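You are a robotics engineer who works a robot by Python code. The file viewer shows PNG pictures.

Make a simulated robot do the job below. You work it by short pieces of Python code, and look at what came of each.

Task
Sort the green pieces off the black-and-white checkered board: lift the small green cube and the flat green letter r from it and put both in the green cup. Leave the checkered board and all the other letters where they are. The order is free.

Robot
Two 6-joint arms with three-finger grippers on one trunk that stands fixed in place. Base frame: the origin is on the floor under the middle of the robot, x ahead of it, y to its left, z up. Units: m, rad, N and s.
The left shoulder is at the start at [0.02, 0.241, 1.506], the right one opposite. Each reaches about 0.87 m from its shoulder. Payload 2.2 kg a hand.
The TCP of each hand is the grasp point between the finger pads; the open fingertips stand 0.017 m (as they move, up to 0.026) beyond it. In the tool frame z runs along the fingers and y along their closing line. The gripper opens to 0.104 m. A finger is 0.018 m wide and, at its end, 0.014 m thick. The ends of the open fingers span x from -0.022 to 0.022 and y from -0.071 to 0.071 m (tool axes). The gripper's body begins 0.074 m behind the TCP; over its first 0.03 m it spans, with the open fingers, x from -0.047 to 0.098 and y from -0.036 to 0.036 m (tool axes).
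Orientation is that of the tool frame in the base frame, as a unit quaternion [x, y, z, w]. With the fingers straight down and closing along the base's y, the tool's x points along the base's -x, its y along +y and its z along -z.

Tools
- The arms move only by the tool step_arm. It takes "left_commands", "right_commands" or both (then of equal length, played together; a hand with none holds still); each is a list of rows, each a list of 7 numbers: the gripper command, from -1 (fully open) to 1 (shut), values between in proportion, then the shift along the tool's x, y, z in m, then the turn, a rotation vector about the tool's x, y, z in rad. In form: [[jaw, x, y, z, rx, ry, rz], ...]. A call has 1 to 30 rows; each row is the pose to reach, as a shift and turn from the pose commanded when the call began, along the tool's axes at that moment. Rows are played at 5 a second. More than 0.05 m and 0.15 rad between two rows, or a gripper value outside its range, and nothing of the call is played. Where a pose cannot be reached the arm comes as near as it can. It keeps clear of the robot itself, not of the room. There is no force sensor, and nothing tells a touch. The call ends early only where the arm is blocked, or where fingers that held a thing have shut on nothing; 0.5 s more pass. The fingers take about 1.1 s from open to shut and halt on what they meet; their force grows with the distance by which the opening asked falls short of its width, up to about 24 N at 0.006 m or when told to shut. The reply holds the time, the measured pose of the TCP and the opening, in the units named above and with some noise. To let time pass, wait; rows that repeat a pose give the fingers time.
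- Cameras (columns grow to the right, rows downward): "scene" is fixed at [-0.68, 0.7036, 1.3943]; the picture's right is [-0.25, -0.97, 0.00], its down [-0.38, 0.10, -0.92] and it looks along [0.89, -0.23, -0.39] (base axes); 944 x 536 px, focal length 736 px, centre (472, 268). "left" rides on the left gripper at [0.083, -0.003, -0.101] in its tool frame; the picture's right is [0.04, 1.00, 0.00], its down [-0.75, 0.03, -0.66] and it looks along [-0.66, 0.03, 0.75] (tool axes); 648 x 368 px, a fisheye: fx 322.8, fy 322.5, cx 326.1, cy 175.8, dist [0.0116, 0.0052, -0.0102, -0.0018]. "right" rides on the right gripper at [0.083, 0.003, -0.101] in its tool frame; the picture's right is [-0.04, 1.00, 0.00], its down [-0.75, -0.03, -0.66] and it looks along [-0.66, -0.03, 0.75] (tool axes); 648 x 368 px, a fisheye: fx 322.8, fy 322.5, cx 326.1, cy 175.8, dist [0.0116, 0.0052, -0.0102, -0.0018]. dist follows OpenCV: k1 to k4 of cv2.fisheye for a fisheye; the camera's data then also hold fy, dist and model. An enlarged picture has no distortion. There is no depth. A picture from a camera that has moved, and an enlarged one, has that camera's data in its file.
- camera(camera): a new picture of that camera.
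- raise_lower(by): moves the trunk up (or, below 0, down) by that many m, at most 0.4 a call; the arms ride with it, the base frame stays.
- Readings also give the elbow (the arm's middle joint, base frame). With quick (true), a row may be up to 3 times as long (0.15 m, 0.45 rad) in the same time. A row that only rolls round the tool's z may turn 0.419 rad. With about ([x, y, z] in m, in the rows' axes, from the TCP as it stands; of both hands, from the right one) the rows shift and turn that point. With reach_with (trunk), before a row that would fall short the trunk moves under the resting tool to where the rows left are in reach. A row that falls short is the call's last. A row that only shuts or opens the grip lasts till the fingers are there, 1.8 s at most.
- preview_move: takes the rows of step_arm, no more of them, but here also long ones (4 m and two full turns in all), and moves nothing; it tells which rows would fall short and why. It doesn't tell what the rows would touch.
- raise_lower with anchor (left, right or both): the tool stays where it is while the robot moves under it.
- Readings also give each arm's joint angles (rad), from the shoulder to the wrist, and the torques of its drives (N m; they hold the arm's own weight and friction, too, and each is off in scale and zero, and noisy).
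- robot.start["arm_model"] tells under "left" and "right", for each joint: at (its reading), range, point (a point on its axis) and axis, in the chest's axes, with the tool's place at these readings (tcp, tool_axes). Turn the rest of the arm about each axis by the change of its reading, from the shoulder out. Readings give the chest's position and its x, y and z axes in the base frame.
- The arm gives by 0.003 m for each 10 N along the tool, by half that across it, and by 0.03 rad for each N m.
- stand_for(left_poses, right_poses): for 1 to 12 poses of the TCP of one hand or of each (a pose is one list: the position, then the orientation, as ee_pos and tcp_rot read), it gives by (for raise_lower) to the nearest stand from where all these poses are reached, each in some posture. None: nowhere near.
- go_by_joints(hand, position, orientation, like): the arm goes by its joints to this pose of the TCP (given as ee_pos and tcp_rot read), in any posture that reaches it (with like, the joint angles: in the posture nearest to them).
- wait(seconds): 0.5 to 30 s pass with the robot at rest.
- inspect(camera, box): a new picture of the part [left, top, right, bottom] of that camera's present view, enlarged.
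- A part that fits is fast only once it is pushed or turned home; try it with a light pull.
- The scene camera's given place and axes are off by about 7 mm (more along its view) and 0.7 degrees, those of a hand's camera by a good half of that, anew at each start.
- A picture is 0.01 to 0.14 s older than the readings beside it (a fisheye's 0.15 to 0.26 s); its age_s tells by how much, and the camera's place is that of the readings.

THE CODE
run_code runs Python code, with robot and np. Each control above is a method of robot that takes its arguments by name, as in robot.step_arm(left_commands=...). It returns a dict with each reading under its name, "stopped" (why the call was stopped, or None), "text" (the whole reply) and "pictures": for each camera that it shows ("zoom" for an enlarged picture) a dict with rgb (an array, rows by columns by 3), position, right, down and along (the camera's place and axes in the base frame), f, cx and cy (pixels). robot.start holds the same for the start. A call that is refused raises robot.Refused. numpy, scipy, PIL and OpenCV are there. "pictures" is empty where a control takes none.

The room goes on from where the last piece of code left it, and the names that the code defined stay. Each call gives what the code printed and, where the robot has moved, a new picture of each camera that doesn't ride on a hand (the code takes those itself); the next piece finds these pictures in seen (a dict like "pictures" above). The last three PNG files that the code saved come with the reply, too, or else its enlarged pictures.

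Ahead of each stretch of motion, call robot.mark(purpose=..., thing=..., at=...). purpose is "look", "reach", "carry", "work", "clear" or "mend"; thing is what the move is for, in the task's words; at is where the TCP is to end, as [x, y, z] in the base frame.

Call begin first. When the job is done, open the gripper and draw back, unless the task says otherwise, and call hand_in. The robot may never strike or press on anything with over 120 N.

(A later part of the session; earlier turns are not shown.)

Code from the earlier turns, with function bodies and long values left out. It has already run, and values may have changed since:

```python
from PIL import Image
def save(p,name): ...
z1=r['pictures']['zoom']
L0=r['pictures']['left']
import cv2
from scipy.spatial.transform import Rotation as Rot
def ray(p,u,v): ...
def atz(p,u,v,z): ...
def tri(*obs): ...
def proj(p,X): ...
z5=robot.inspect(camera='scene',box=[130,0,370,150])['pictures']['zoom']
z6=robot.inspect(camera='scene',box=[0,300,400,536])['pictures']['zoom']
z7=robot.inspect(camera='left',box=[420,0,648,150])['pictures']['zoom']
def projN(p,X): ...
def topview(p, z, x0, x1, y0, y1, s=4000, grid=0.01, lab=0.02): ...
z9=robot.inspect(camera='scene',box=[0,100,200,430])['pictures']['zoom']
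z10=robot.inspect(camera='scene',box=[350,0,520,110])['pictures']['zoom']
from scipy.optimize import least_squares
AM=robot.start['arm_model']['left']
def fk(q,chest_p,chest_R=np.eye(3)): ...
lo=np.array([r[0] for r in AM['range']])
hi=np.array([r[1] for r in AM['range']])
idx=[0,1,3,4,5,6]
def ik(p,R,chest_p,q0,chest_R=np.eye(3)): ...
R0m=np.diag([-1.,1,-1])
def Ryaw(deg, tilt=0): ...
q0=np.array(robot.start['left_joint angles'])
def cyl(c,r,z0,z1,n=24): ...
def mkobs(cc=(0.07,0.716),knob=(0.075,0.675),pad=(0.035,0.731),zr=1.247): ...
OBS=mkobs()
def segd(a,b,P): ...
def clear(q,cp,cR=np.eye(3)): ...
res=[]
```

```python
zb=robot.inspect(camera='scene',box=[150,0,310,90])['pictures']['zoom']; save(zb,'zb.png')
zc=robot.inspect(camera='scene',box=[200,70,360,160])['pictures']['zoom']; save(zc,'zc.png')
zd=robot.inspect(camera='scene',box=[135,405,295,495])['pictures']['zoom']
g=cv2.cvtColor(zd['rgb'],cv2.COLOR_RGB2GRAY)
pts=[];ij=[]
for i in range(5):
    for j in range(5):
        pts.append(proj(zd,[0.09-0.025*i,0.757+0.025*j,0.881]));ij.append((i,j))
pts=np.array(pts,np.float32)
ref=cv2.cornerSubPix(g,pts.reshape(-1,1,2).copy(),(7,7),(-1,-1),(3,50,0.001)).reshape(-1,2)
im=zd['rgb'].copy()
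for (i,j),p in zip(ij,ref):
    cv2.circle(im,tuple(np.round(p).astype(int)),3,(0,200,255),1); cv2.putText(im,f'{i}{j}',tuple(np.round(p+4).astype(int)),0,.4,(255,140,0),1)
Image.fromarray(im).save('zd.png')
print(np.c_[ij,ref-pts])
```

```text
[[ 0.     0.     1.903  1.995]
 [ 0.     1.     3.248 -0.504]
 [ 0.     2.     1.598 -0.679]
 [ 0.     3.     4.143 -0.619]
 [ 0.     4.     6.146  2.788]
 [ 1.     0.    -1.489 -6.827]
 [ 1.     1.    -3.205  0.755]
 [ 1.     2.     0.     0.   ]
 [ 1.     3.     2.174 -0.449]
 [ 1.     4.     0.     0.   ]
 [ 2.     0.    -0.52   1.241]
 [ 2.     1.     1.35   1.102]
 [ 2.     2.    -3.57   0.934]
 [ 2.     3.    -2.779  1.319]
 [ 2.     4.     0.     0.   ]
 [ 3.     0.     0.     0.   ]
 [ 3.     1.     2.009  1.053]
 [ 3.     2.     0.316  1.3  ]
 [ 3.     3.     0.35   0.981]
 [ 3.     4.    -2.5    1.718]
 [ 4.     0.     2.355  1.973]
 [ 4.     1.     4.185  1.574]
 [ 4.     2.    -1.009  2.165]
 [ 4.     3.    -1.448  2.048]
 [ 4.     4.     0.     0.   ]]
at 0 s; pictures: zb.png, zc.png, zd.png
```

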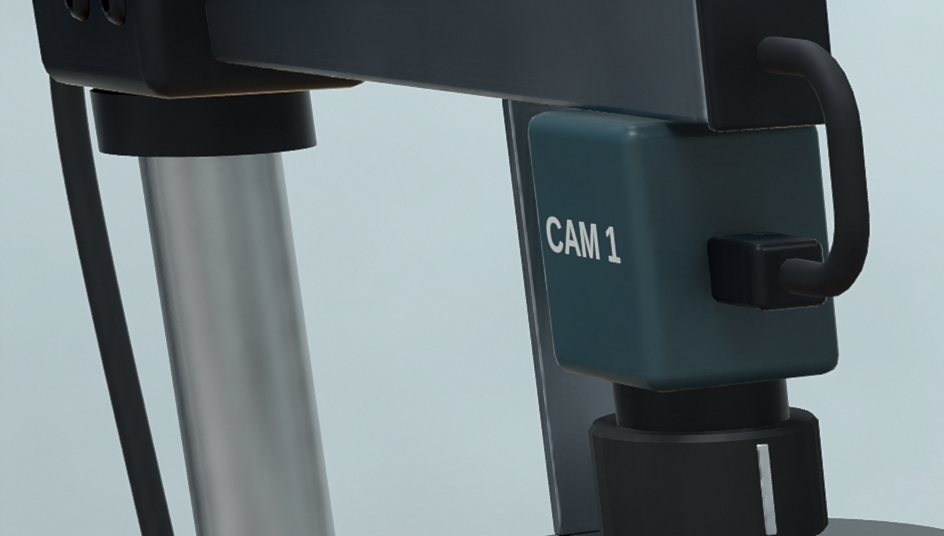

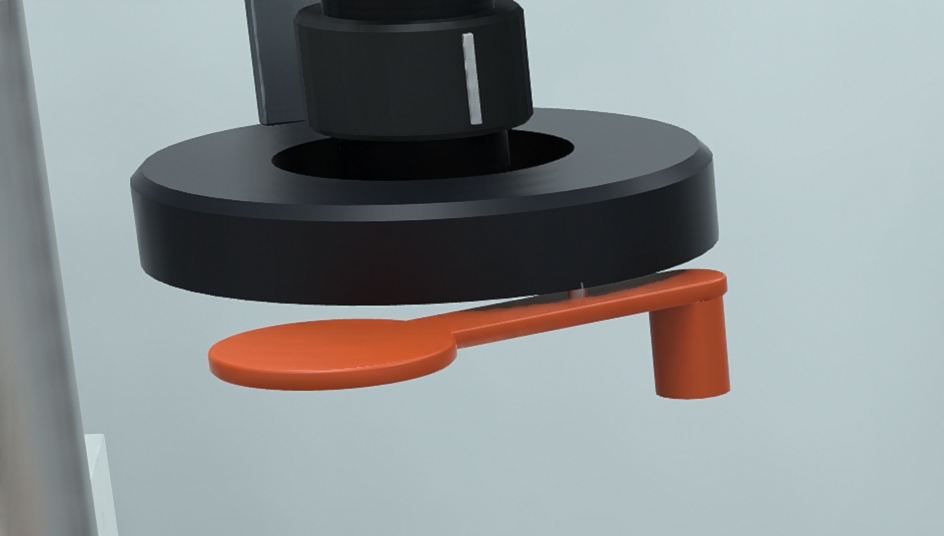

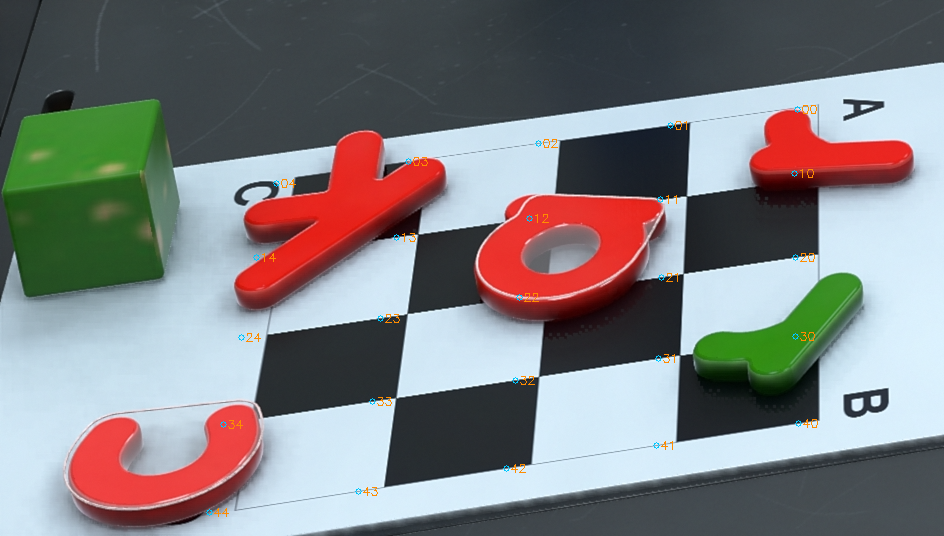

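```python
good=[(0,1),(0,2),(1,1),(1,3),(2,0),(2,1),(2,3),(2,4),(3,1),(3,2),(3,3),(4,0),(4,1),(4,2),(4,3),(0,4)]
pts=np.array([proj(zd,[0.09-0.025*i,0.7525+0.025*j,0.881]) for i,j in good],np.float32)
cornS=cv2.cornerSubPix(g,pts.reshape(-1,1,2).copy(),(6,6),(-1,-1),(3,50,0.001)).reshape(-1,2)
def fb(x):
    R=Rot.from_rotvec(x[3:6]).as_matrix()
    return np.concatenate([proj(zd,x[:3]+R@np.array([-0.025*i,0.025*j,0]))-c for (i,j),c in zip(good,cornS)])
s=least_squares(fb,[0.09,0.7525,0.881,0,0,0],loss='soft_l1',f_scale=0.5); print(s.x[:3].round(4),np.degrees(s.x[3:]),np.abs(s.fun).max(),s.fun.std()); boardS=s.x.copy()
# beam
for dp in (-0.5,0,0.5):
    p=dict(zb); Rm=Rot.from_rotvec(np.radians(dp)*zb['right']).as_matrix(); p['down']=Rm@zb['down'];p['along']=Rm@zb['along']
    a,b,c,d=[atz(p,*uv,1.338) for uv in [(216,61),(503,98),(711,130),(825,123)]]
    print(dp,a,b,c,d,'az',np.degrees(np.arctan2(*(a-b)[1::-1])),np.degrees(np.arctan2(*(a-c)[1::-1])),'end',np.degrees(np.arctan2(*(c-d)[1::-1]))-90)
    a,b,c=[atz(p,*uv,1.295) for uv in [(560,370),(656,392),(836,372)]]
    print('   body',a,b,c,np.degrees(np.arctan2(*(a-b)[1::-1])),np.degrees(np.arctan2(*(b-c)[1::-1]))-90,np.linalg.norm(a-b),np.linalg.norm(b-c))
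print(tri((z6,538,168),(z7,290,335)))
print(tri((z6,582,153),(z7,272,375)),tri((z6,537,182),(z7,307,297)))
```

```text
[0.09  0.753 0.881] [-0.075 -0.275 -0.232] 0.3578338183026517 0.1304361411884283
-0.5 [0.108 0.786 1.338] [0.025 0.738 1.338] [-0.034  0.708  1.338] [-0.027  0.693  1.338] az 30.100561585202765 28.699528224051452 end 23.60871514794468
   body [0.053 0.736 1.295] [0.026 0.721 1.295] [0.041 0.694 1.295] 28.29797688054243 28.446410917399277 0.0313598733919069 0.03094405462947354
0 [0.211 0.796 1.338] [0.108 0.742 1.338] [0.036 0.709 1.338] [0.045 0.692 1.338] az 27.966097855364232 26.64039627291061 end 27.09238825769961
   body [0.103 0.738 1.295] [0.072 0.722 1.295] [0.089 0.693 1.295] 27.088184206051285 30.68209698479862 0.0348859039777534 0.03367340744190021
0.5 [0.345 0.81  1.338] [0.213 0.747 1.338] [0.123 0.709 1.338] [0.134 0.69  1.338] az 25.67497560118935 24.442652812113728 end 31.13764538106095
   body [0.159 0.74  1.295] [0.124 0.723 1.295] [0.144 0.692 1.295] 25.82957179827385 33.1101737203206 0.03914528830531622 0.036956087049071856
(array([0.22 , 0.799, 0.877]), [np.float64(0.0007031696257206346), np.float64(0.0007031696257207334)])
(array([0.246, 0.786, 0.878]), [np.float64(0.011838823077550797), np.float64(0.011838823077550631)]) (array([0.197, 0.798, 0.881]), [np.float64(0.0019902707595793605), np.float64(0.0019902707595790595)])
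at 0 s; pictures: none, as the robot has not moved
```

```python
OBS=mkobs(cc=(0.064,0.716),knob=(0.03,0.676),pad=(-0.006,0.730),zr=1.253)
zf=robot.inspect(camera='left',box=[430,80,550,200])['pictures']['zoom']
zg=robot.inspect(camera='left',box=[120,90,240,210])['pictures']['zoom']
Image.fromarray(np.hstack([zg['rgb'],zf['rgb']])).save('zf.png')
zh=robot.inspect(camera='scene',box=[730,40,890,130])['pictures']['zoom']; save(zh,'zh.png')
zi=robot.inspect(camera='scene',box=[350,15,510,105])['pictures']['zoom']; save(zi,'zi.png')
print(robot.start['text'])
```

```text
time_s: 0.0
left_ee_pos: [0.3604, 0.5, 1.2218]
left_tcp_rot: [0.0, 1.0, 0.0, 0.0]
left_finger_gap: 0.1038
left_joint angles: [0.012, 1.286, 0.0, 1.904, 1.304, -1.674, 0.321]
left_joint torques: [9.99, 15.93, -0.37, 1.74, -0.22, -0.03, 0.07]
left_elbow: [0.0515, 0.5711, 1.4105]
right_ee_pos: [0.5156, -0.2415, 1.1173]
right_tcp_rot: [0.0, 1.0, -0.001, 0.0]
right_finger_gap: 0.1041
right_joint angles: [0.515, 0.0, 0.0, 1.497, 0.0, -2.011, 0.0]
right_joint torques: [17.21, 0.05, -0.48, 8.85, 0.29, 0.28, 0.03]
right_elbow: [0.2133, -0.2414, 1.2214]
trunk travel left (down, up): [-0.697, 0.044]
chest position: [0.0013, 0.0002, 1.5061]
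chest axes: [[1.0, 0.0, -0.0008], [0.0, 1.0, -0.0002], [0.0008, 0.0002, 1.0]]
at 0 s; pictures: zf.png, zh.png, zi.png
```

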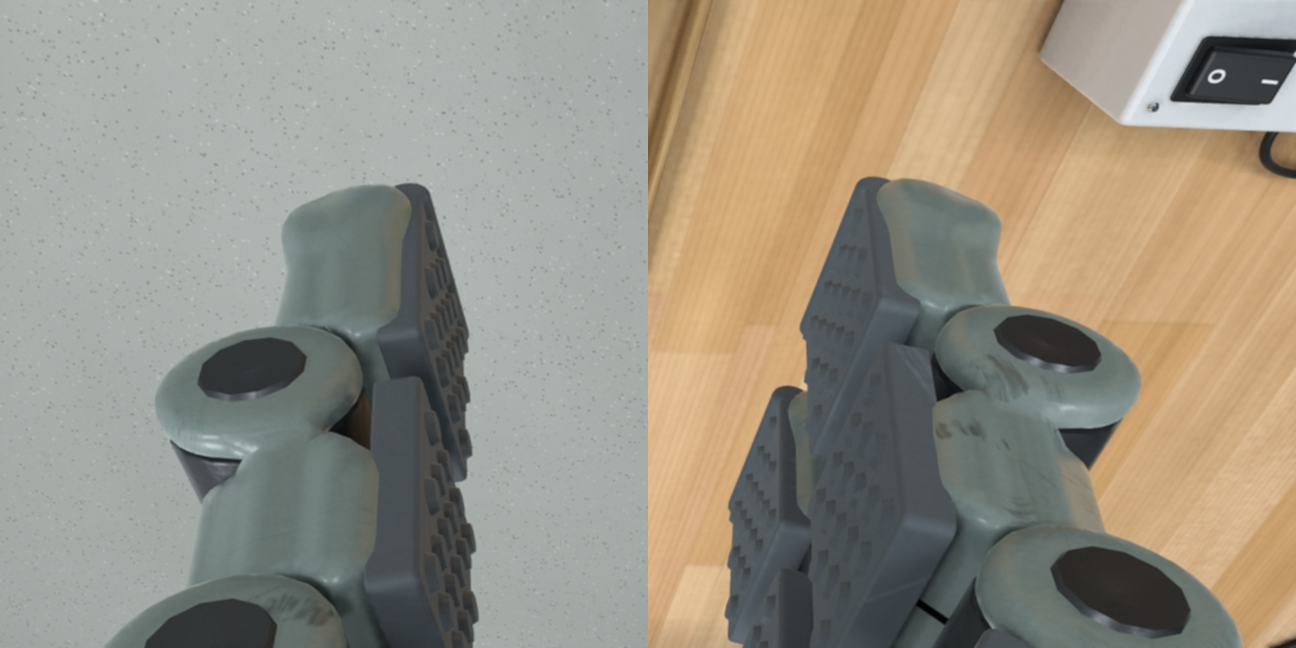

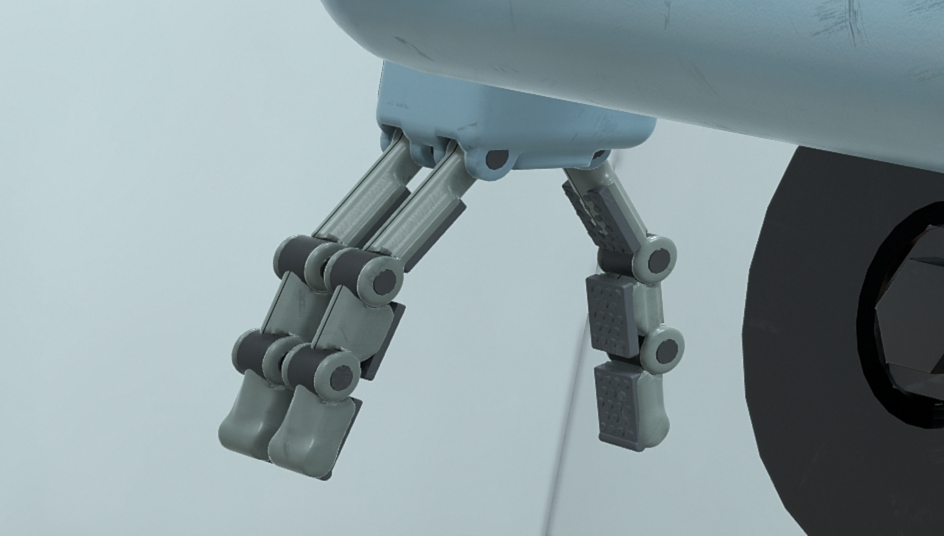

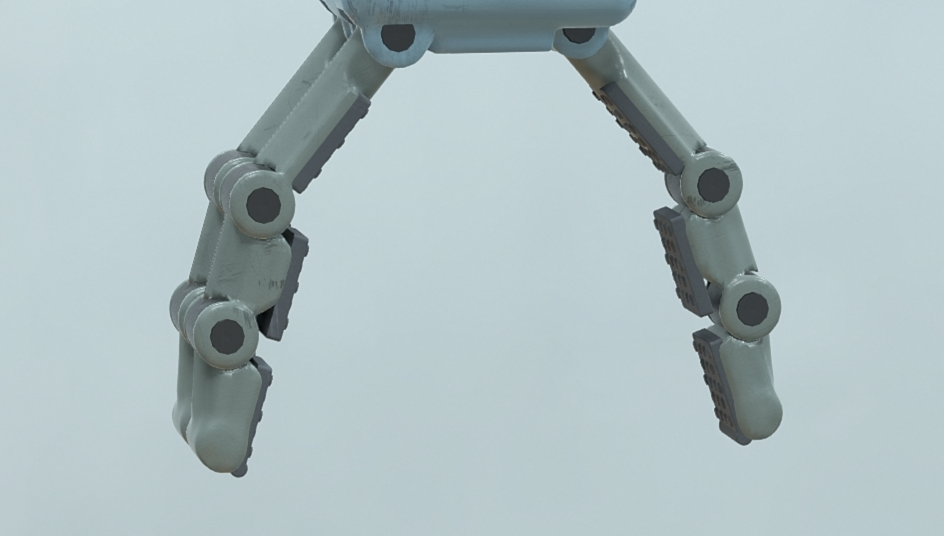

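```python
def Rlean(yaw,lx,ly):
    # fingers lean lx deg toward +x and ly deg toward +y
    return Rot.from_euler('y',-lx,degrees=True).as_matrix()@Rot.from_euler('x',ly,degrees=True).as_matrix()@Ryaw(yaw)
print('r')
for lx,ly in [(0,0),(3,0),(0,3),(3,3),(5,0),(5,3),(-5,0)]:
    o=[]
    for dz in (0.03,0.02,0.01,0,-0.015,-0.03,-0.045,-0.06):
        cp=np.array([0.001,0,1.506+dz]); q,e=ik(np.array([0.024,0.757,0.904]),Rlean(47,lx,ly),cp,q0); o.append(clear(q,cp).min() if e<1e-3 else np.nan)
    print(lx,ly,np.array(o))
print('cube')
for ly in (20,25,30,35,40,45):
  for lx in (0,5,10,15):
    o=[]
    for dz in (0,-0.02,-0.04,-0.06,-0.08,-0.1,-0.12,-0.14):
        cp=np.array([0.001,0,1.506+dz]); R=Rlean(90,lx,ly); p=np.array([0.08,0.886,0.892])-0.024*R[:,2]; q,e=ik(p,R,cp,[-0.3,1.1,0,0.6,1.2,-.6,0.8]); o.append(clear(q,cp).min() if e<1e-3 else np.nan)
    print(lx,ly,np.array(o))
print('cube low trunk')
for ly in (0,3,6,10):
  for lx in (-30,-20,-10,0,10,20,30):
    o=[]
    for dz in np.arange(-0.16,-0.44,-0.02):
        cp=np.array([0.001,0,1.506+dz]); R=Rlean(90,lx,ly); p=np.array([0.08,0.886,0.888])-0.024*R[:,2]; q,e=ik(p,R,cp,[-0.3,1.1,0,0.6,1.2,-.6,0.8]); o.append(clear(q,cp).min() if e<1e-3 else np.nan)
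    print(lx,ly,np.array(o))
```

```text
r
0 0 [  nan 0.04  0.044 0.046 0.047 0.047 0.042 0.035]
3 0 [  nan 0.046 0.05  0.053 0.055 0.05  0.044 0.037]
0 3 [0.044 0.046 0.048 0.048 0.049 0.047 0.043 0.035]
3 3 [0.05  0.053 0.054 0.055 0.056 0.051 0.045 0.037]
5 0 [  nan 0.05  0.055 0.058 0.057 0.052 0.046 0.038]
5 3 [0.054 0.057 0.059 0.06  0.058 0.053 0.046 0.039]
-5 0 [  nan 0.033 0.035 0.036 0.037 0.037 0.035 0.031]
cube
0 20 [  nan   nan   nan 0.022 0.019 0.016 0.013   nan]
5 20 [  nan   nan   nan 0.025 0.027 0.026 0.022   nan]
10 20 [  nan   nan   nan 0.034 0.038 0.035 0.022   nan]
15 20 [  nan   nan   nan 0.044 0.049 0.039 0.026   nan]
0 25 [  nan   nan 0.03  0.026 0.022 0.016 0.008   nan]
5 25 [  nan   nan 0.032 0.032 0.03  0.024 0.014   nan]
10 25 [  nan   nan 0.039 0.041 0.04  0.035 0.023   nan]
15 25 [  nan   nan 0.049 0.053 0.051 0.04    nan   nan]
0 30 [  nan 0.042 0.037 0.033 0.027 0.017 0.001   nan]
5 30 [  nan 0.042 0.041 0.038 0.033 0.023   nan   nan]
10 30 [  nan 0.047 0.048 0.047 0.042 0.033   nan   nan]
15 30 [  nan 0.055 0.058 0.058 0.054 0.045   nan   nan]
0 35 [0.062 0.052 0.048 0.043 0.035 0.023 0.002   nan]
5 35 [0.059 0.054 0.051 0.047 0.04  0.027   nan   nan]
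10 35 [0.06  0.059 0.058 0.054 0.048 0.036   nan   nan]
15 35 [  nan 0.067 0.067 0.064 0.058 0.047   nan   nan]
0 40 [0.071 0.065 0.061 0.055 0.047 0.035 0.012   nan]
5 40 [0.07  0.067 0.064 0.059 0.051 0.038   nan   nan]
10 40 [0.073 0.071 0.069 0.065 0.057 0.045   nan   nan]
15 40 [0.078 0.078 0.077 0.073 0.066 0.055   nan   nan]
0 45 [0.085 0.08  0.076 0.07  0.062 0.05  0.031   nan]
5 45 [0.085 0.082 0.078 0.073 0.065 0.053 0.032   nan]
10 45 [0.087 0.085 0.083 0.078 0.07  0.058 0.038   nan]
15 45 [0.092 0.091 0.089 0.085 0.078 0.067 0.048   nan]
cube low trunk
-30 0 [nan nan nan nan nan nan nan nan nan nan nan nan nan nan nan]
-20 0 [  nan   nan   nan   nan   nan   nan   nan   nan   nan   nan 0.067 0.07  0.071 0.071 0.07 ]
-10 0 [  nan   nan   nan   nan   nan   nan 0.075 0.059   nan   nan   nan   nan   nan   nan   nan]
0 0 [  nan   nan   nan   nan 0.057 0.037   nan   nan   nan   nan   nan   nan   nan   nan   nan]
10 0 [  nan   nan   nan   nan 0.045   nan   nan   nan   nan   nan   nan   nan   nan   nan   nan]
20 0 [nan nan nan nan nan nan nan nan nan nan nan nan nan nan nan]
30 0 [  nan   nan   nan   nan   nan   nan 0.099   nan   nan   nan   nan   nan   nan   nan   nan]
-30 3 [  nan   nan   nan   nan   nan   nan   nan   nan 0.03    nan 0.031 0.034 0.036 0.037 0.037]
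-20 3 [  nan   nan   nan   nan   nan 0.065 0.069 0.071 0.071   nan   nan   nan   nan   nan   nan]
-10 3 [  nan   nan   nan 0.059 0.046 0.027   nan   nan   nan   nan   nan   nan   nan   nan   nan]
0 3 [  nan   nan 0.036 0.021   nan   nan   nan   nan   nan   nan   nan   nan   nan   nan   nan]
10 3 [  nan   nan 0.036 0.017   nan   nan   nan   nan   nan   nan   nan   nan   nan   nan   nan]
20 3 [  nan   nan 0.058 0.05    nan   nan   nan   nan   nan   nan   nan   nan   nan   nan   nan]
30 3 [nan nan nan nan nan nan nan nan nan nan nan nan nan nan nan]
-30 6 [  nan   nan   nan   nan   nan 0.027 0.032 0.035 0.036 0.034 0.037   nan   nan   nan   nan]
-20 6 [  nan   nan   nan 0.064 0.066 0.06    nan   nan   nan   nan   nan   nan   nan   nan   nan]
-10 6 [  nan 0.049 0.036 0.02    nan   nan   nan   nan   nan   nan   nan   nan   nan   nan   nan]
0 6 [0.031 0.02  0.004   nan   nan   nan   nan   nan   nan   nan   nan   nan   nan   nan   nan]
10 6 [0.035 0.032   nan   nan   nan   nan   nan   nan   nan   nan   nan   nan   nan   nan   nan]
20 6 [  nan 0.052   nan   nan   nan   nan   nan   nan   nan   nan   nan   nan   nan   nan   nan]
30 6 [nan nan nan nan nan nan nan nan nan nan nan nan nan nan nan]
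-30 10 [  nan   nan   nan 0.026 0.028 0.029 0.03  0.029   nan   nan   nan   nan   nan   nan   nan]
-20 10 [  nan 0.059 0.054 0.043 0.031   nan   nan   nan   nan   nan   nan   nan   nan   nan   nan]
-10 10 [0.027 0.015 0.008   nan   nan   nan   nan   nan   nan   nan   nan   nan   nan   nan   nan]
0 10 [0.013 0.001   nan   nan   nan   nan   nan   nan   nan   nan   nan   nan   nan   nan   nan]
10 10 [0.026   nan   nan   nan   nan   nan   nan   nan   nan   nan   nan   nan   nan   nan   nan]
20 10 [0.041   nan   nan   nan   nan   nan   nan   nan   nan   nan   nan   nan   nan   nan   nan]
30 10 [0.076   nan   nan   nan   nan   nan   nan   nan   nan   nan   nan   nan   nan   nan   nan]
at 0 s; pictures: none, as the robot has not moved
```

```python
from scipy.spatial.transform import Slerp, RotationSpline
from scipy.interpolate import CubicSpline, PchipInterpolator
cmd=dict(p=np.array([0.3604,0.5,1.2218]),R=R0m.copy(),j=-1.0)
last=robot.start
def jaw(w): return float(np.clip(1-2*w/0.104,-1,1))
def path(wps,v=0.035,w=0.12,start=None,nmin=3):
    st=start or cmd
    P=np.array([st['p']]+[a[0] for a in wps],float);Rs=Rot.from_matrix([st['R']]+[a[1] for a in wps]);J=[st['j']]+[a[2] for a in wps]
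    d=[max(np.linalg.norm(P[i+1]-P[i])/v,(Rs[i].inv()*Rs[i+1]).magnitude()/w,0.2) for i in range(len(P)-1)]
    t=np.r_[0,np.cumsum(d)]
    fp=PchipInterpolator(t,P);fr=Slerp(t,Rs)
    n=max(nmin,int(np.ceil(t[-1]))+2)
    sp=np.minimum(1,np.minimum(np.arange(1,n+1)/2.5,np.arange(n,0,-1)/3.)); s=np.clip(np.cumsum(sp)/sp.sum(),0,1)*t[-1]
    return [(fp(x),fr(x).as_matrix(),float(np.interp(x,t,J))) for x in s]
def rows(ps,st=None):
    st=st or cmd
    return [[float(j)]+list(map(float,st['R'].T@(p-st['p'])))+list(map(float,Rot.from_matrix(st['R'].T@R).as_rotvec())) for p,R,j in ps]
def check(ps,cp=None,q=None,show=True):
    q=np.array(last['left_joint angles']) if q is None else q; cp=np.array(last['chest position']) if cp is None else cp
    for p,R,j in ps:
        q,e=ik(p,R,cp,q)
        if show: print(p,q,'err %.4f'%e,'clr',clear(q,cp).min().round(3),'wr',fk(q,cp)[2][5])
    return q
def go(ps,**kw):
    global last
    r=robot.step_arm(left_commands=rows(ps),**kw); last=r
    cmd.update(p=ps[-1][0].copy(),R=ps[-1][1].copy(),j=ps[-1][2])
    print('stopped',r['stopped'],'| t',r['time_s'],'pos',r['left_ee_pos'],'err',(np.array(r['left_ee_pos'])-cmd['p'])*1000,'rot err',Rot.from_matrix(Rot.from_quat(r['left_tcp_rot']).as_matrix()@cmd['R'].T).as_rotvec(),'gap',r['left_finger_gap'])
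    print('q',r['left_joint angles'],'tau',r['left_joint torques'],'chest',r['chest position'],list(r['pictures']))
    return r
RC=Rlean(90,0,45)
W1=np.array([0.21,0.63,1.05])
p1=path([(W1,RC,jaw(0.046))]); q1=check(p1)
p2=path([(np.array([0.10,0.74,0.955]),RC,jaw(.046)),(np.array([0.08,0.84,0.93]),RC,jaw(.046)),(np.array([0.08,0.876,0.913]),RC,jaw(.046))],start=dict(p=W1,R=RC,j=jaw(.046))); print(); check(p2,q=q1)
print(robot.preview_move(left_commands=rows((p1+p2)[-30:]))['text'])
```

```text
[0.356 0.503 1.217] [-0.1    1.403  0.     1.923  1.359 -1.525  0.387] err 0.0000 clr 0.125 wr [0.353 0.5   1.429]
[0.349 0.51  1.208] [-0.264  1.571  0.     1.943  1.407 -1.314  0.519] err 0.0060 clr 0.152 wr [0.346 0.497 1.419]
[0.339 0.519 1.197] [-0.312  1.571  0.     1.96   1.325 -1.281  0.659] err 0.0158 clr 0.15 wr [0.34  0.492 1.404]
[0.329 0.527 1.186] [-0.365  1.571  0.     1.979  1.234 -1.251  0.81 ] err 0.0237 clr 0.148 wr [0.332 0.487 1.388]
[0.319 0.536 1.174] [-0.422  1.571  0.     1.998  1.136 -1.227  0.971] err 0.0297 clr 0.146 wr [0.323 0.481 1.371]
[0.309 0.544 1.163] [-0.484  1.571  0.     2.017  1.031 -1.208  1.139] err 0.0336 clr 0.143 wr [0.312 0.475 1.353]
[0.299 0.553 1.152] [-0.549  1.571  0.     2.032  0.925 -1.196  1.311] err 0.0353 clr 0.141 wr [0.3   0.47  1.336]
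[0.289 0.562 1.14 ] [-0.616  1.571  0.     2.044  0.82  -1.189  1.483] err 0.0348 clr 0.138 wr [0.287 0.467 1.318]
[0.279 0.57  1.129] [-0.683  1.571  0.     2.051  0.721 -1.189  1.652] err 0.0323 clr 0.135 wr [0.273 0.465 1.301]
[0.269 0.579 1.118] [-0.747  1.571  0.     2.051  0.633 -1.193  1.815] err 0.0280 clr 0.132 wr [0.26  0.465 1.285]
[0.259 0.587 1.107] [-0.806  1.571  0.     2.046  0.558 -1.2    1.97 ] err 0.0221 clr 0.129 wr [0.247 0.466 1.271]
[0.25  0.596 1.095] [-0.861  1.571  0.     2.037  0.498 -1.208  2.115] err 0.0148 clr 0.126 wr [0.234 0.469 1.258]
[0.24  0.604 1.084] [-0.91   1.571  0.     2.023  0.452 -1.217  2.252] err 0.0064 clr 0.123 wr [0.223 0.473 1.247]
[0.23  0.613 1.073] [-0.83   1.401  0.     1.999  0.369 -1.305  2.206] err 0.0000 clr 0.116 wr [0.215 0.477 1.235]
[0.22  0.621 1.061] [-0.733  1.219  0.     1.956  0.263 -1.393  2.146] err 0.0000 clr 0.13 wr [0.212 0.478 1.217]
[0.213 0.627 1.054] [-0.694  1.138  0.     1.924  0.204 -1.429  2.147] err 0.0000 clr 0.13 wr [0.211 0.479 1.206]
[0.21 0.63 1.05] [-0.677  1.104  0.     1.907  0.176 -1.443  2.152] err 0.0000 clr 0.132 wr [0.21 0.48 1.2 ]

[0.199 0.635 1.041] [-0.711  1.104  0.     1.889  0.164 -1.405  2.175] err 0.0000 clr 0.131 wr [0.199 0.485 1.191]
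[0.178 0.647 1.024] [-0.765  1.098  0.     1.844  0.137 -1.329  2.209] err 0.0000 clr 0.13 wr [0.178 0.497 1.174]
[0.155 0.664 1.005] [-0.808  1.08   0.     1.773  0.104 -1.235  2.232] err 0.0000 clr 0.125 wr [0.155 0.514 1.155]
[0.135 0.684 0.988] [-0.828  1.056  0.     1.689  0.075 -1.141  2.237] err 0.0000 clr 0.119 wr [0.135 0.534 1.138]
[0.118 0.705 0.973] [-0.826  1.029  0.     1.593  0.054 -1.047  2.226] err 0.0000 clr 0.111 wr [0.118 0.555 1.123]
[0.105 0.728 0.96 ] [-0.804  1.004  0.     1.488  0.042 -0.954  2.199] err 0.0000 clr 0.103 wr [0.105 0.578 1.11 ]
[0.095 0.753 0.95 ] [-0.764  0.983  0.     1.373  0.043 -0.862  2.157] err 0.0000 clr 0.093 wr [0.095 0.603 1.1  ]
[0.087 0.784 0.943] [-0.708  0.967  0.     1.233  0.06  -0.756  2.093] err 0.0000 clr 0.082 wr [0.087 0.634 1.093]
[0.082 0.816 0.937] [-0.614  0.943  0.     1.058  0.089 -0.64   1.985] err 0.0000 clr 0.074 wr [0.082 0.666 1.087]
[0.08  0.847 0.927] [-0.458  0.904  0.     0.827  0.125 -0.512  1.817] err 0.0000 clr 0.072 wr [0.08  0.697 1.077]
[0.08  0.866 0.918] [-0.287  0.867  0.     0.589  0.156 -0.391  1.644] err 0.0000 clr 0.076 wr [0.08  0.716 1.068]
[0.08  0.876 0.913] [-0.135  0.843  0.     0.376  0.191 -0.286  1.489] err 0.0000 clr 0.081 wr [0.08  0.726 1.063]
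left hand would fall short: row 2, 3, 4, 5, 6, 7, 8, 9, 10, 11, 12, 13, 14, 15, 16, 17, 18, 19, 20, 21, 22, 23, 24, 25, 26, 27, 28, 29 (row 2: the arm can't take that pose from this posture; short by 0.008 m and 0.052 rad; another posture of the arm reaches the last pose; with reach_with the robot looks for a place from which the rows are in reach)
at 0 s; pictures: scene
```

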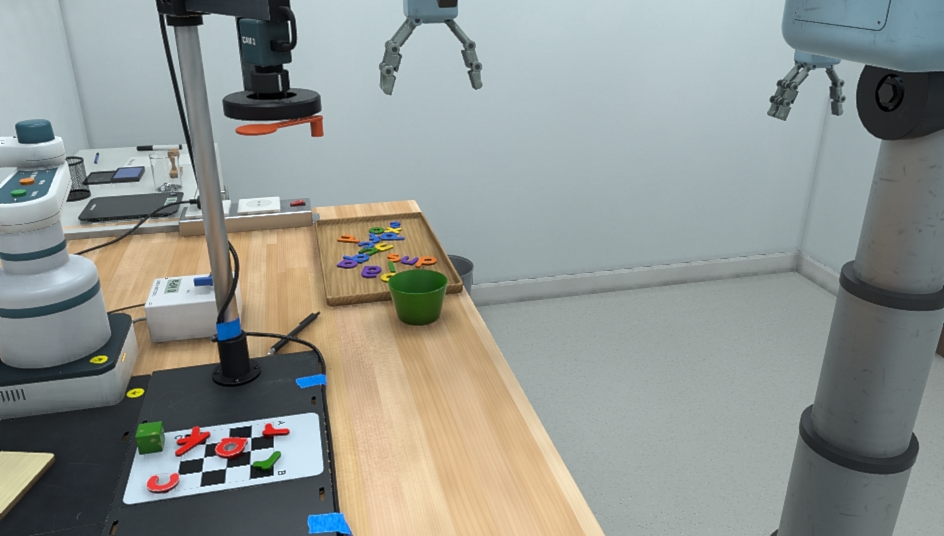

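```python
W1=np.array([0.20,0.635,1.04])
q1,e=ik(W1,RC,np.array(last['chest position']),q1)
cp=np.array(last['chest position'])
wps=[]
for s in (0.25,0.5,0.75):
    a,b,_=fk(q0*(1-s)+q1*s,cp); wps.append((a,b,-1+(jaw(.046)+1)*s))
p1=path(wps+[(W1,RC,jaw(0.046))]); check(p1)
p2=path([(np.array([0.10,0.74,0.955]),RC,jaw(.046)),(np.array([0.08,0.84,0.93]),RC,jaw(.046)),(np.array([0.08,0.876,0.913]),RC,jaw(.046))],start=dict(p=W1,R=RC,j=jaw(.046)))
print(len(p1),len(p2),robot.preview_move(left_commands=rows((p1+p2)[-30:]))['text'])
```

```text
[0.359 0.503 1.215] [-0.025  1.304  0.     1.906  1.292 -1.639  0.365] err 0.0000 clr 0.119 wr [0.359 0.499 1.427]
[0.355 0.511 1.203] [-0.065  1.305  0.     1.909  1.244 -1.613  0.453] err 0.0000 clr 0.118 wr [0.355 0.498 1.415]
[0.35  0.519 1.188] [-0.107  1.296  0.     1.911  1.178 -1.596  0.562] err 0.0000 clr 0.118 wr [0.35  0.497 1.398]
[0.344 0.528 1.173] [-0.139  1.275  0.     1.908  1.107 -1.594  0.666] err 0.0000 clr 0.118 wr [0.346 0.496 1.382]
[0.337 0.538 1.158] [-0.163  1.244  0.     1.901  1.031 -1.604  0.765] err 0.0000 clr 0.12 wr [0.342 0.496 1.366]
[0.329 0.547 1.144] [-0.212  1.24   0.     1.903  0.964 -1.577  0.881] err 0.0000 clr 0.12 wr [0.335 0.495 1.35 ]
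[0.32  0.557 1.13 ] [-0.264  1.235  0.     1.905  0.895 -1.551  1.   ] err 0.0000 clr 0.121 wr [0.326 0.494 1.333]
[0.31  0.566 1.117] [-0.307  1.22   0.     1.903  0.822 -1.538  1.116] err 0.0000 clr 0.123 wr [0.317 0.493 1.316]
[0.299 0.576 1.104] [-0.34   1.195  0.     1.896  0.745 -1.539  1.224] err 0.0000 clr 0.126 wr [0.309 0.493 1.299]
[0.288 0.585 1.092] [-0.397  1.192  0.     1.898  0.672 -1.508  1.355] err 0.0000 clr 0.127 wr [0.296 0.492 1.283]
[0.275 0.595 1.081] [-0.451  1.183  0.     1.899  0.593 -1.483  1.487] err 0.0000 clr 0.128 wr [0.283 0.491 1.266]
[0.262 0.604 1.071] [-0.495  1.163  0.     1.895  0.51  -1.473  1.611] err 0.0000 clr 0.127 wr [0.269 0.49  1.25 ]
[0.247 0.612 1.062] [-0.539  1.143  0.     1.891  0.428 -1.464  1.737] err 0.0000 clr 0.126 wr [0.255 0.489 1.235]
[0.232 0.62  1.054] [-0.604  1.139  0.     1.894  0.344 -1.43   1.889] err 0.0000 clr 0.126 wr [0.237 0.488 1.219]
[0.217 0.628 1.046] [-0.658  1.122  0.     1.891  0.252 -1.412  2.031] err 0.0000 clr 0.128 wr [0.218 0.486 1.205]
[0.206 0.633 1.042] [-0.688  1.104  0.     1.887  0.189 -1.407  2.12 ] err 0.0000 clr 0.13 wr [0.206 0.485 1.195]
[0.2   0.635 1.04 ] [-0.702  1.093  0.     1.884  0.158 -1.406  2.163] err 0.0000 clr 0.132 wr [0.2   0.485 1.19 ]
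17 11 every row is in reach
at 0 s; pictures: scene
```

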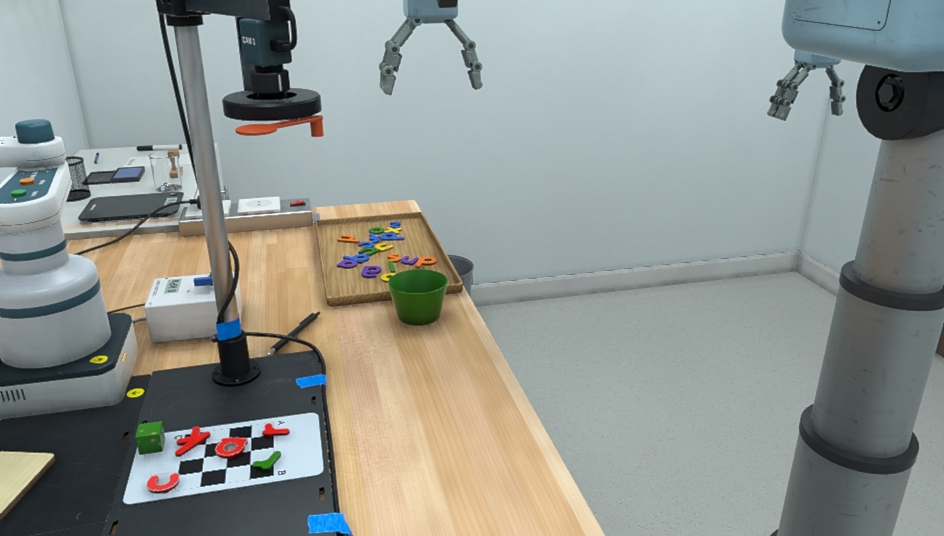

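```python
robot.mark(purpose='reach',thing='small green cube',at=[0.08,0.876,0.913])
r=go(p1)
L1=robot.camera(camera='left')['pictures']['left']
Image.fromarray(cv2.resize(L1['rgb'],None,fx=2,fy=2,interpolation=cv2.INTER_CUBIC)).save('l1.png')
print(proj(L1,[0.064,0.716,1.257]),proj(L1,[0.05,0.8,0.876]))
st1=r
```

```text
stopped None | t 4.0 pos [0.2014, 0.6343, 1.0411] err [ 1.4 -0.7  1.1] rot err [-0.     0.003 -0.003] gap 0.0473
q [-0.698, 1.098, 0.0, 1.888, 0.162, -1.412, 2.159] tau [3.35, 11.51, -0.23, 2.8, -1.15, -0.74, 0.08] chest [0.0012, 0.0002, 1.5061] []
[475.948 430.48 ] [464.961  37.104]
at 4 s; pictures: scene, l1.png
```

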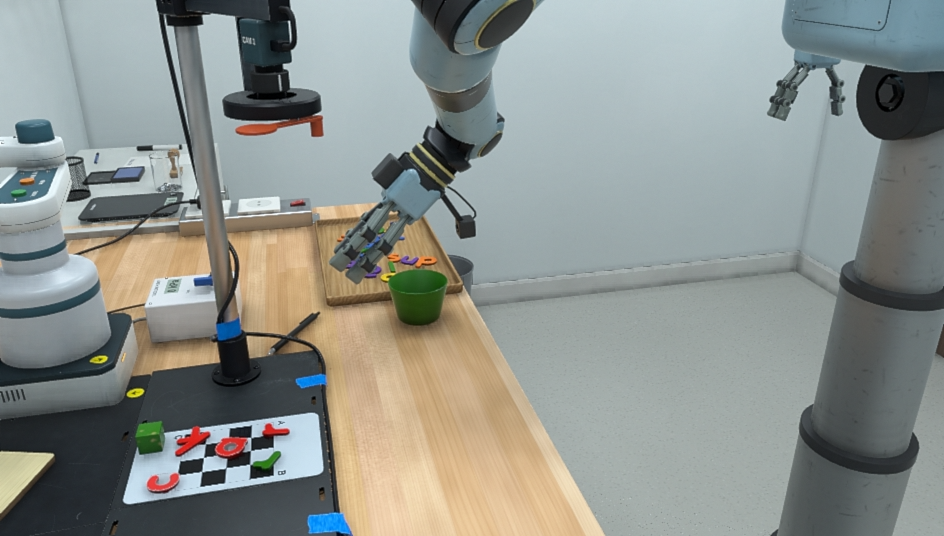

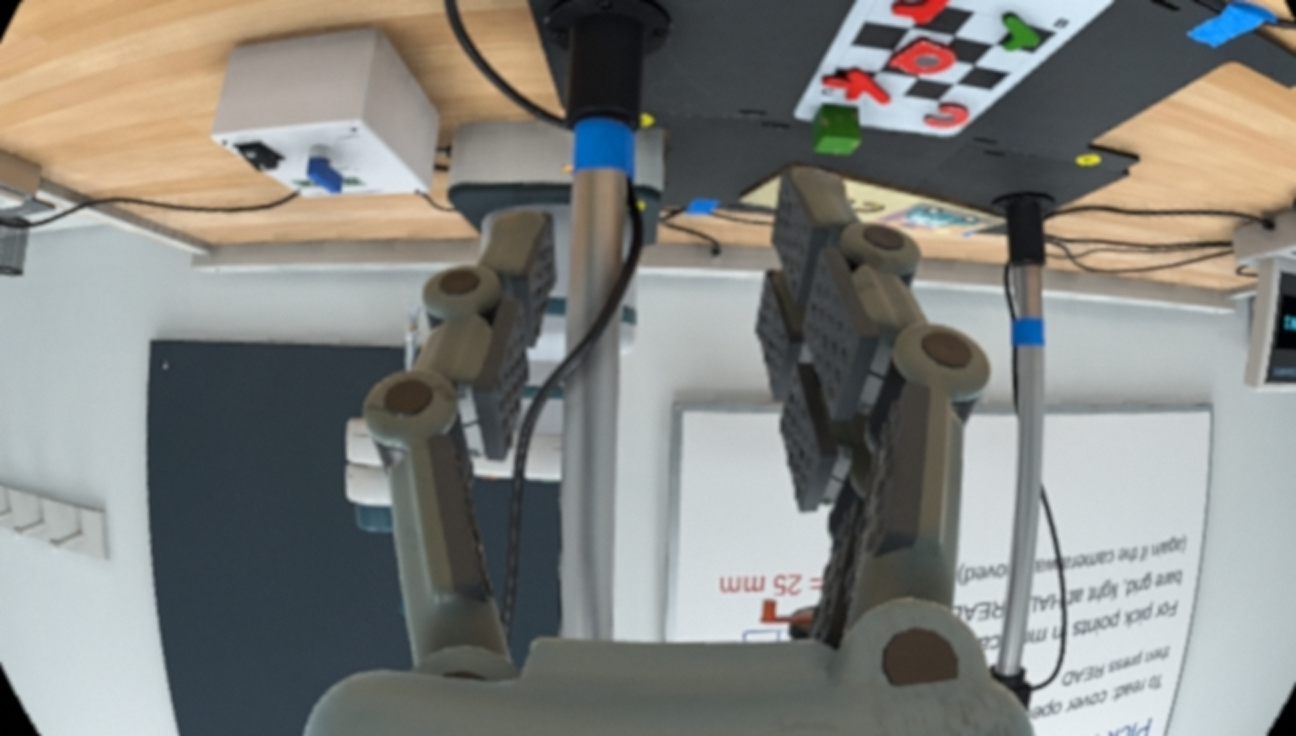

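```python
S1=seen['scene']
ya=robot.inspect(camera='left',box=[470,250,640,368])['pictures']['zoom']; save(ya,'ya.png'); print(proj(ya,[0.064,0.716,1.257]))
yb=robot.inspect(camera='left',box=[390,0,560,95])['pictures']['zoom']; save(yb,'yb.png')
yc=robot.inspect(camera='scene',box=[300,0,580,300])['pictures']['zoom']
im=yc['rgb'].copy()
tcp,R,pts=fk(np.array(last['left_joint angles']),np.array(last['chest position']))
for p in list(pts[3:])+[tcp]:
    cv2.circle(im,tuple(np.round(proj(yc,p)).astype(int)),3,(255,0,0),-1); print(p,proj(yc,p),(p-yc['position'])@yc['along']/yc['f'])
Image.fromarray(im).save('yc.png'); print(yc['f'])
```

```text
[137.218 293.66 ]
[-0.056  0.547  1.367] [527.538 -18.408] 0.00045762480777242784
[0.025 0.544 1.3  ] [494.413 109.087] 0.0005334866779013894
[0.202 0.485 1.192] [523.658 233.412] 0.0006956596668833294
[0.202 0.523 1.153] [469.769 291.443] 0.0007005362505851337
[0.202 0.635 1.042] [319.945 452.811] 0.0007146080199433097
1315.6
at 4 s; pictures: ya.png, yb.png, yc.png
```

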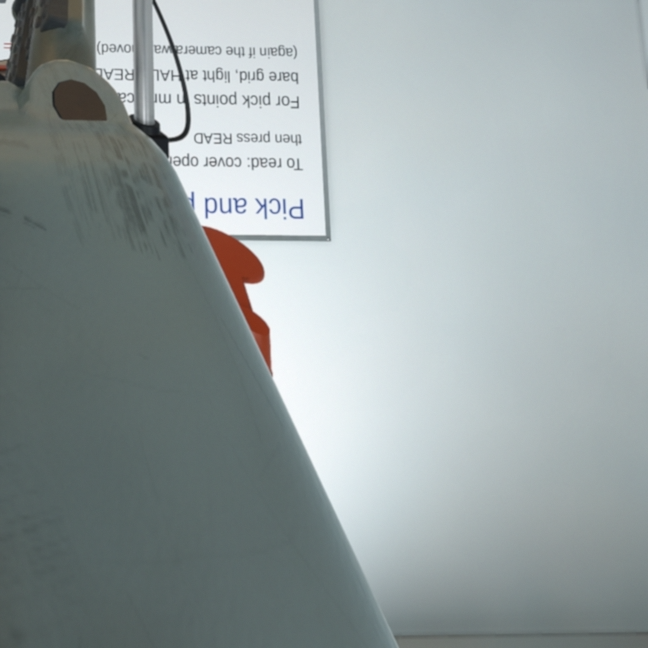

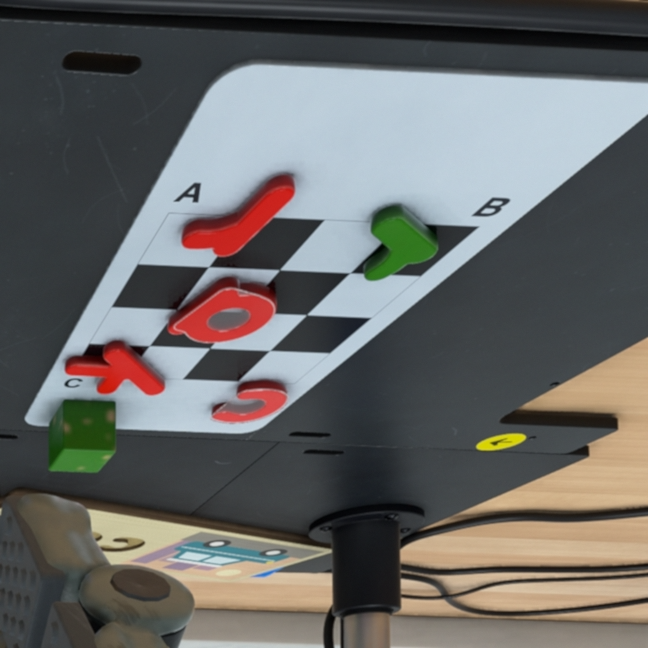

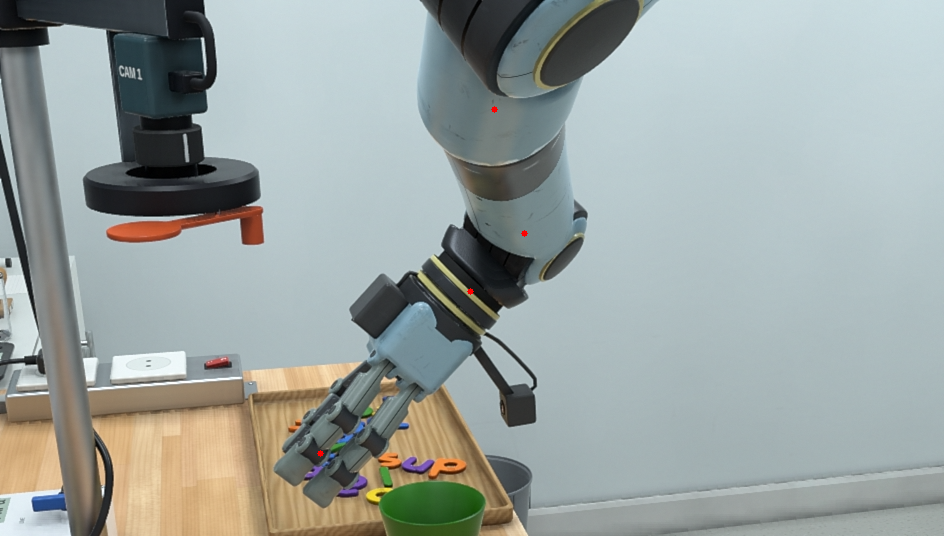

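```python
print('paddle',tri((zc,332,362),(ya,225,255)))
print('knob top',tri((zc,686,298),(ya,258,365)),'knob bottom',tri((zc,692,390),(ya,255,322)))
def corners(p,bx,lst,win=5,name=None):
    g=cv2.cvtColor(p['rgb'],cv2.COLOR_RGB2GRAY);R=Rot.from_rotvec(bx[3:6]).as_matrix()
    pts=np.array([proj(p,bx[:3]+R@np.array([-0.025*i,0.025*j,0])) for i,j in lst],np.float32)
    c=cv2.cornerSubPix(g,pts.reshape(-1,1,2).copy(),(win,win),(-1,-1),(3,50,0.001)).reshape(-1,2)
    if name:
        im=p['rgb'].copy()
        for (i,j),a in zip(lst,c):
            cv2.circle(im,tuple(np.round(a).astype(int)),3,(0,200,255),1); cv2.putText(im,f'{i}{j}',tuple(np.round(a+4).astype(int)),0,.4,(255,140,0),1)
        Image.fromarray(im).save(name)
    return c
def fitboard(p,lst,c):
    def fb(x):
        R=Rot.from_rotvec(x[3:6]).as_matrix()
        return np.concatenate([proj(p,x[:3]+R@np.array([-0.025*i,0.025*j,0]))-a for (i,j),a in zip(lst,c)])
    s=least_squares(fb,[0.09,0.7525,0.881,0,0,0],loss='soft_l1',f_scale=0.5); print(s.x[:3]*1000,np.degrees(s.x[3:]),np.abs(s.fun).max(),s.fun.std()); return s.x
bx=fitboard(yb,[(0,0),(2,0),(4,0),(2,1),(0,1),(0,2),(4,2),(3,3),(2,3)],np.array([(168,213),(324,220),(478,227),(280,270),(138,265),(113,307),(368,318),(268,351),(209,348)],float))
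lst1=[(2,0),(4,0),(2,1),(1,1),(0,1),(0,2),(4,2),(3,2),(3,3),(2,3),(1,3),(4,3)]
c1=corners(yb,bx,lst1,4,'c.png'); bx1=fitboard(yb,lst1,c1)
for ij_,a in zip(lst1,c1):
    if ij_ in good:
        X,e=tri((zd,*cornS[good.index(ij_)]),(yb,*a)); print(ij_,X*1000,np.array(e)*1000)
yd=robot.inspect(camera='left',box=[200,60,470,260])['pictures']['zoom']; save(yd,'yd.png')
ye=robot.inspect(camera='scene',box=[315,180,495,290])['pictures']['zoom']; save(ye,'ye.png')
```

```text
paddle (array([-0.003,  0.731,  1.249]), [np.float64(0.0005846144279234981), np.float64(0.0005846144279232559)])
knob top (array([0.034, 0.676, 1.249]), [np.float64(0.00013896374424615811), np.float64(0.00013896374424605577)]) knob bottom (array([0.033, 0.677, 1.233]), [np.float64(0.0011697781041554597), np.float64(0.0011697781041555947)])
[ 97.111 746.214 867.192] [ 0.104  0.009 -0.278] 1.754618216068934 0.8015681489117444
[ 97.452 746.086 867.125] [0.057 0.241 0.067] 0.5234396851592464 0.1916511165184902
(2, 0) [ 49.071 750.088 869.922] [4.939 4.939]
(4, 0) [ -1.304 750.186 869.777] [4.816 4.816]
(2, 1) [ 48.696 775.452 869.876] [5.089 5.089]
(1, 1) [ 73.896 775.436 869.916] [5.139 5.139]
(0, 1) [ 99.093 775.368 870.04 ] [5.201 5.201]
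(0, 2) [ 98.879 800.818 869.892] [5.344 5.344]
(4, 2) [ -1.76  801.084 869.676] [4.909 4.909]
(3, 2) [ 23.307 800.995 869.739] [5.089 5.089]
(3, 3) [ 23.097 826.454 869.75 ] [5.128 5.128]
(2, 3) [ 48.277 826.359 869.81 ] [5.246 5.246]
(1, 3) [ 73.619 826.395 869.825] [5.249 5.249]
(4, 3) [ -2.119 826.502 869.638] [5.117 5.117]
at 4 s; pictures: c.png, yd.png, ye.png
```

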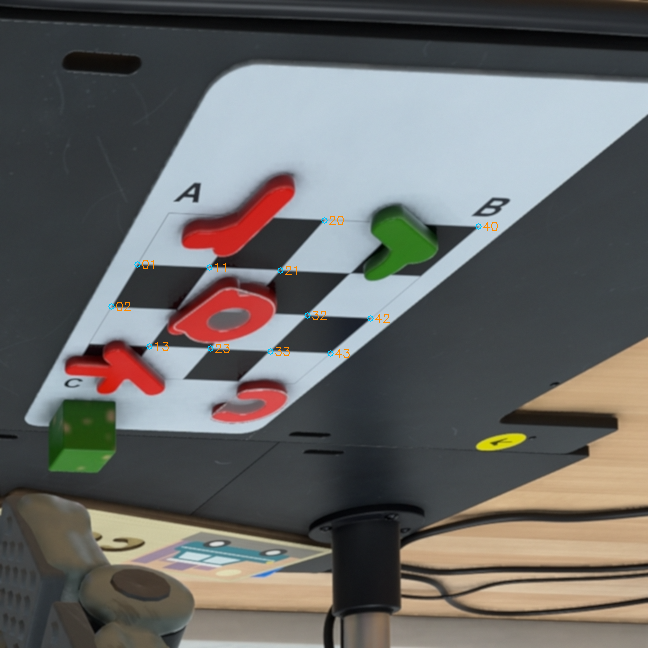

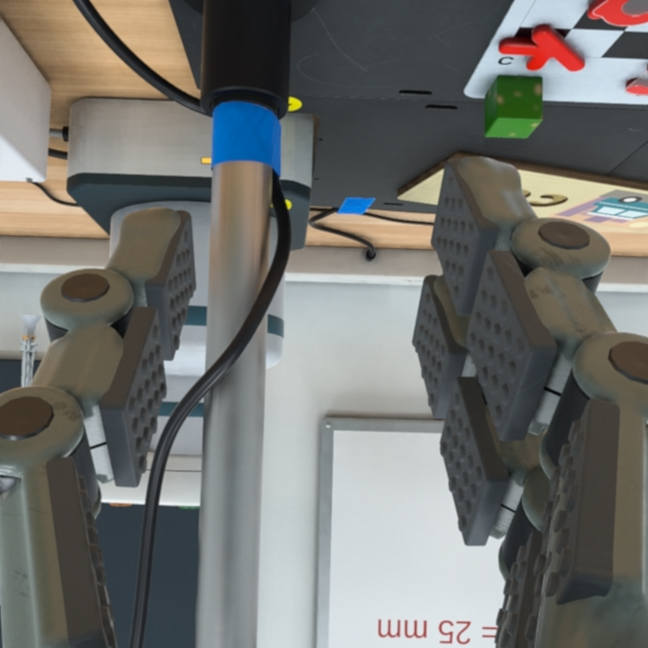

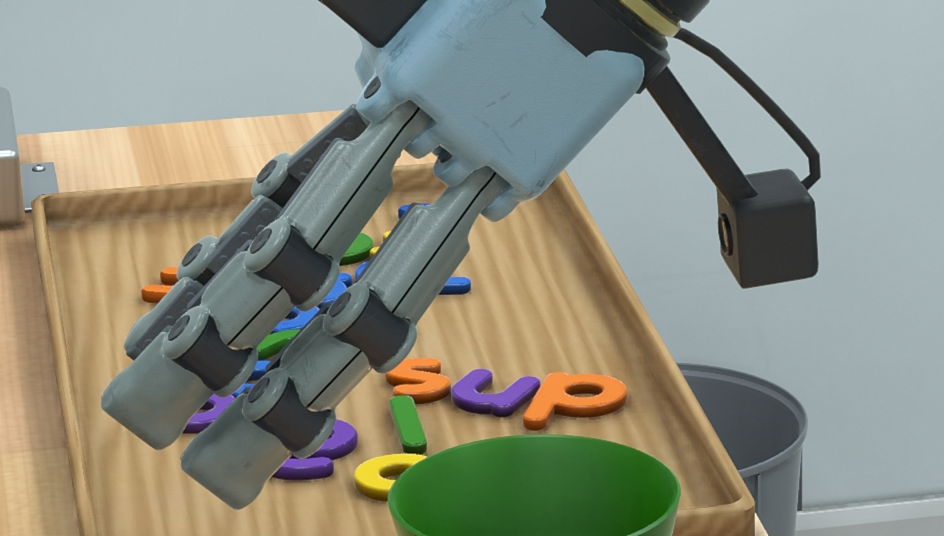

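```python
def tcp_of(r): return np.array(r['left_ee_pos']),Rot.from_quat(r['left_tcp_rot']).as_matrix()
for r_,L in ((robot.start,L0),(st1,L1)):
    p,R=tcp_of(r_); print(R.T@(L['position']-p)*1000,R.T@L['along'],R.T@L['right'])
OBS=mkobs(cc=(0.066,0.716),knob=(0.033,0.676),pad=(-0.003,0.731),zr=1.252)
p2=path([(np.array([0.105,0.735,0.96]),RC,jaw(.046)),(np.array([0.083,0.81,0.935]),RC,jaw(.046))]); check(p2)
robot.mark(purpose='reach',thing='small green cube',at=[0.083,0.872,0.908])
st2=go(p2)
L2=robot.camera(camera='left')['pictures']['left']
Image.fromarray(cv2.resize(L2['rgb'],None,fx=2,fy=2,interpolation=cv2.INTER_CUBIC)).save('l2.png')
xa=robot.inspect(camera='left',box=[200,20,480,230])['pictures']['zoom']; save(xa,'xa.png')
xb=robot.inspect(camera='scene',box=[115,360,345,495])['pictures']['zoom']; save(xb,'xb.png')
p,R=tcp_of(st2); print(R.T@(L2['position']-p)*1000,R.T@L2['along'],R.T@L2['right'])
```

```text
[ 80.1  -4.5 -99.5] [-0.656  0.027  0.754] [0.041 0.999 0.   ]
[ 83.825  -3.805 -99.73 ] [-0.657  0.026  0.753] [0.039 0.999 0.   ]
[0.189 0.641 1.032] [-0.732  1.095  0.     1.863  0.147 -1.367  2.185] err 0.0000 clr 0.131 wr [0.189 0.491 1.182]
[0.169 0.655 1.016] [-0.781  1.091  0.     1.811  0.124 -1.288  2.216] err 0.0000 clr 0.128 wr [0.169 0.505 1.166]
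[0.147 0.675 0.998] [-0.817  1.075  0.     1.732  0.096 -1.19   2.234] err 0.0000 clr 0.121 wr [0.147 0.525 1.148]
[0.128 0.697 0.982] [-0.827  1.051  0.     1.638  0.073 -1.091  2.231] err 0.0000 clr 0.114 wr [0.128 0.547 1.131]
[0.112 0.721 0.967] [-0.813  1.023  0.     1.531  0.056 -0.991  2.21 ] err 0.0000 clr 0.104 wr [0.112 0.571 1.117]
[0.1   0.747 0.955] [-0.777  0.994  0.     1.409  0.049 -0.891  2.169] err 0.0000 clr 0.095 wr [0.1   0.597 1.105]
[0.09  0.777 0.944] [-0.715  0.967  0.     1.262  0.054 -0.78   2.103] err 0.0000 clr 0.085 wr [0.09  0.627 1.094]
[0.085 0.799 0.938] [-0.656  0.948  0.     1.145  0.067 -0.7    2.039] err 0.0000 clr 0.08 wr [0.085 0.649 1.088]
[0.083 0.81  0.935] [-0.62   0.938  0.     1.081  0.076 -0.659  1.999] err 0.0000 clr 0.078 wr [0.083 0.66  1.085]
stopped None | t 6.3 pos [0.0833, 0.8094, 0.9351] err [ 0.3 -0.6  0.1] rot err [-0.004  0.003 -0.005] gap 0.0473
q [-0.625, 0.944, 0.0, 1.089, 0.084, -0.663, 1.995] tau [-0.69, 15.51, -0.23, 0.09, -0.89, -0.57, 0.2] chest [0.0011, 0.0001, 1.5061] []
[ 82.293  -4.759 -99.894] [-0.657  0.03   0.753] [ 0.042  0.999 -0.003]
at 6 s; pictures: scene, l2.png, xa.png, xb.png
```

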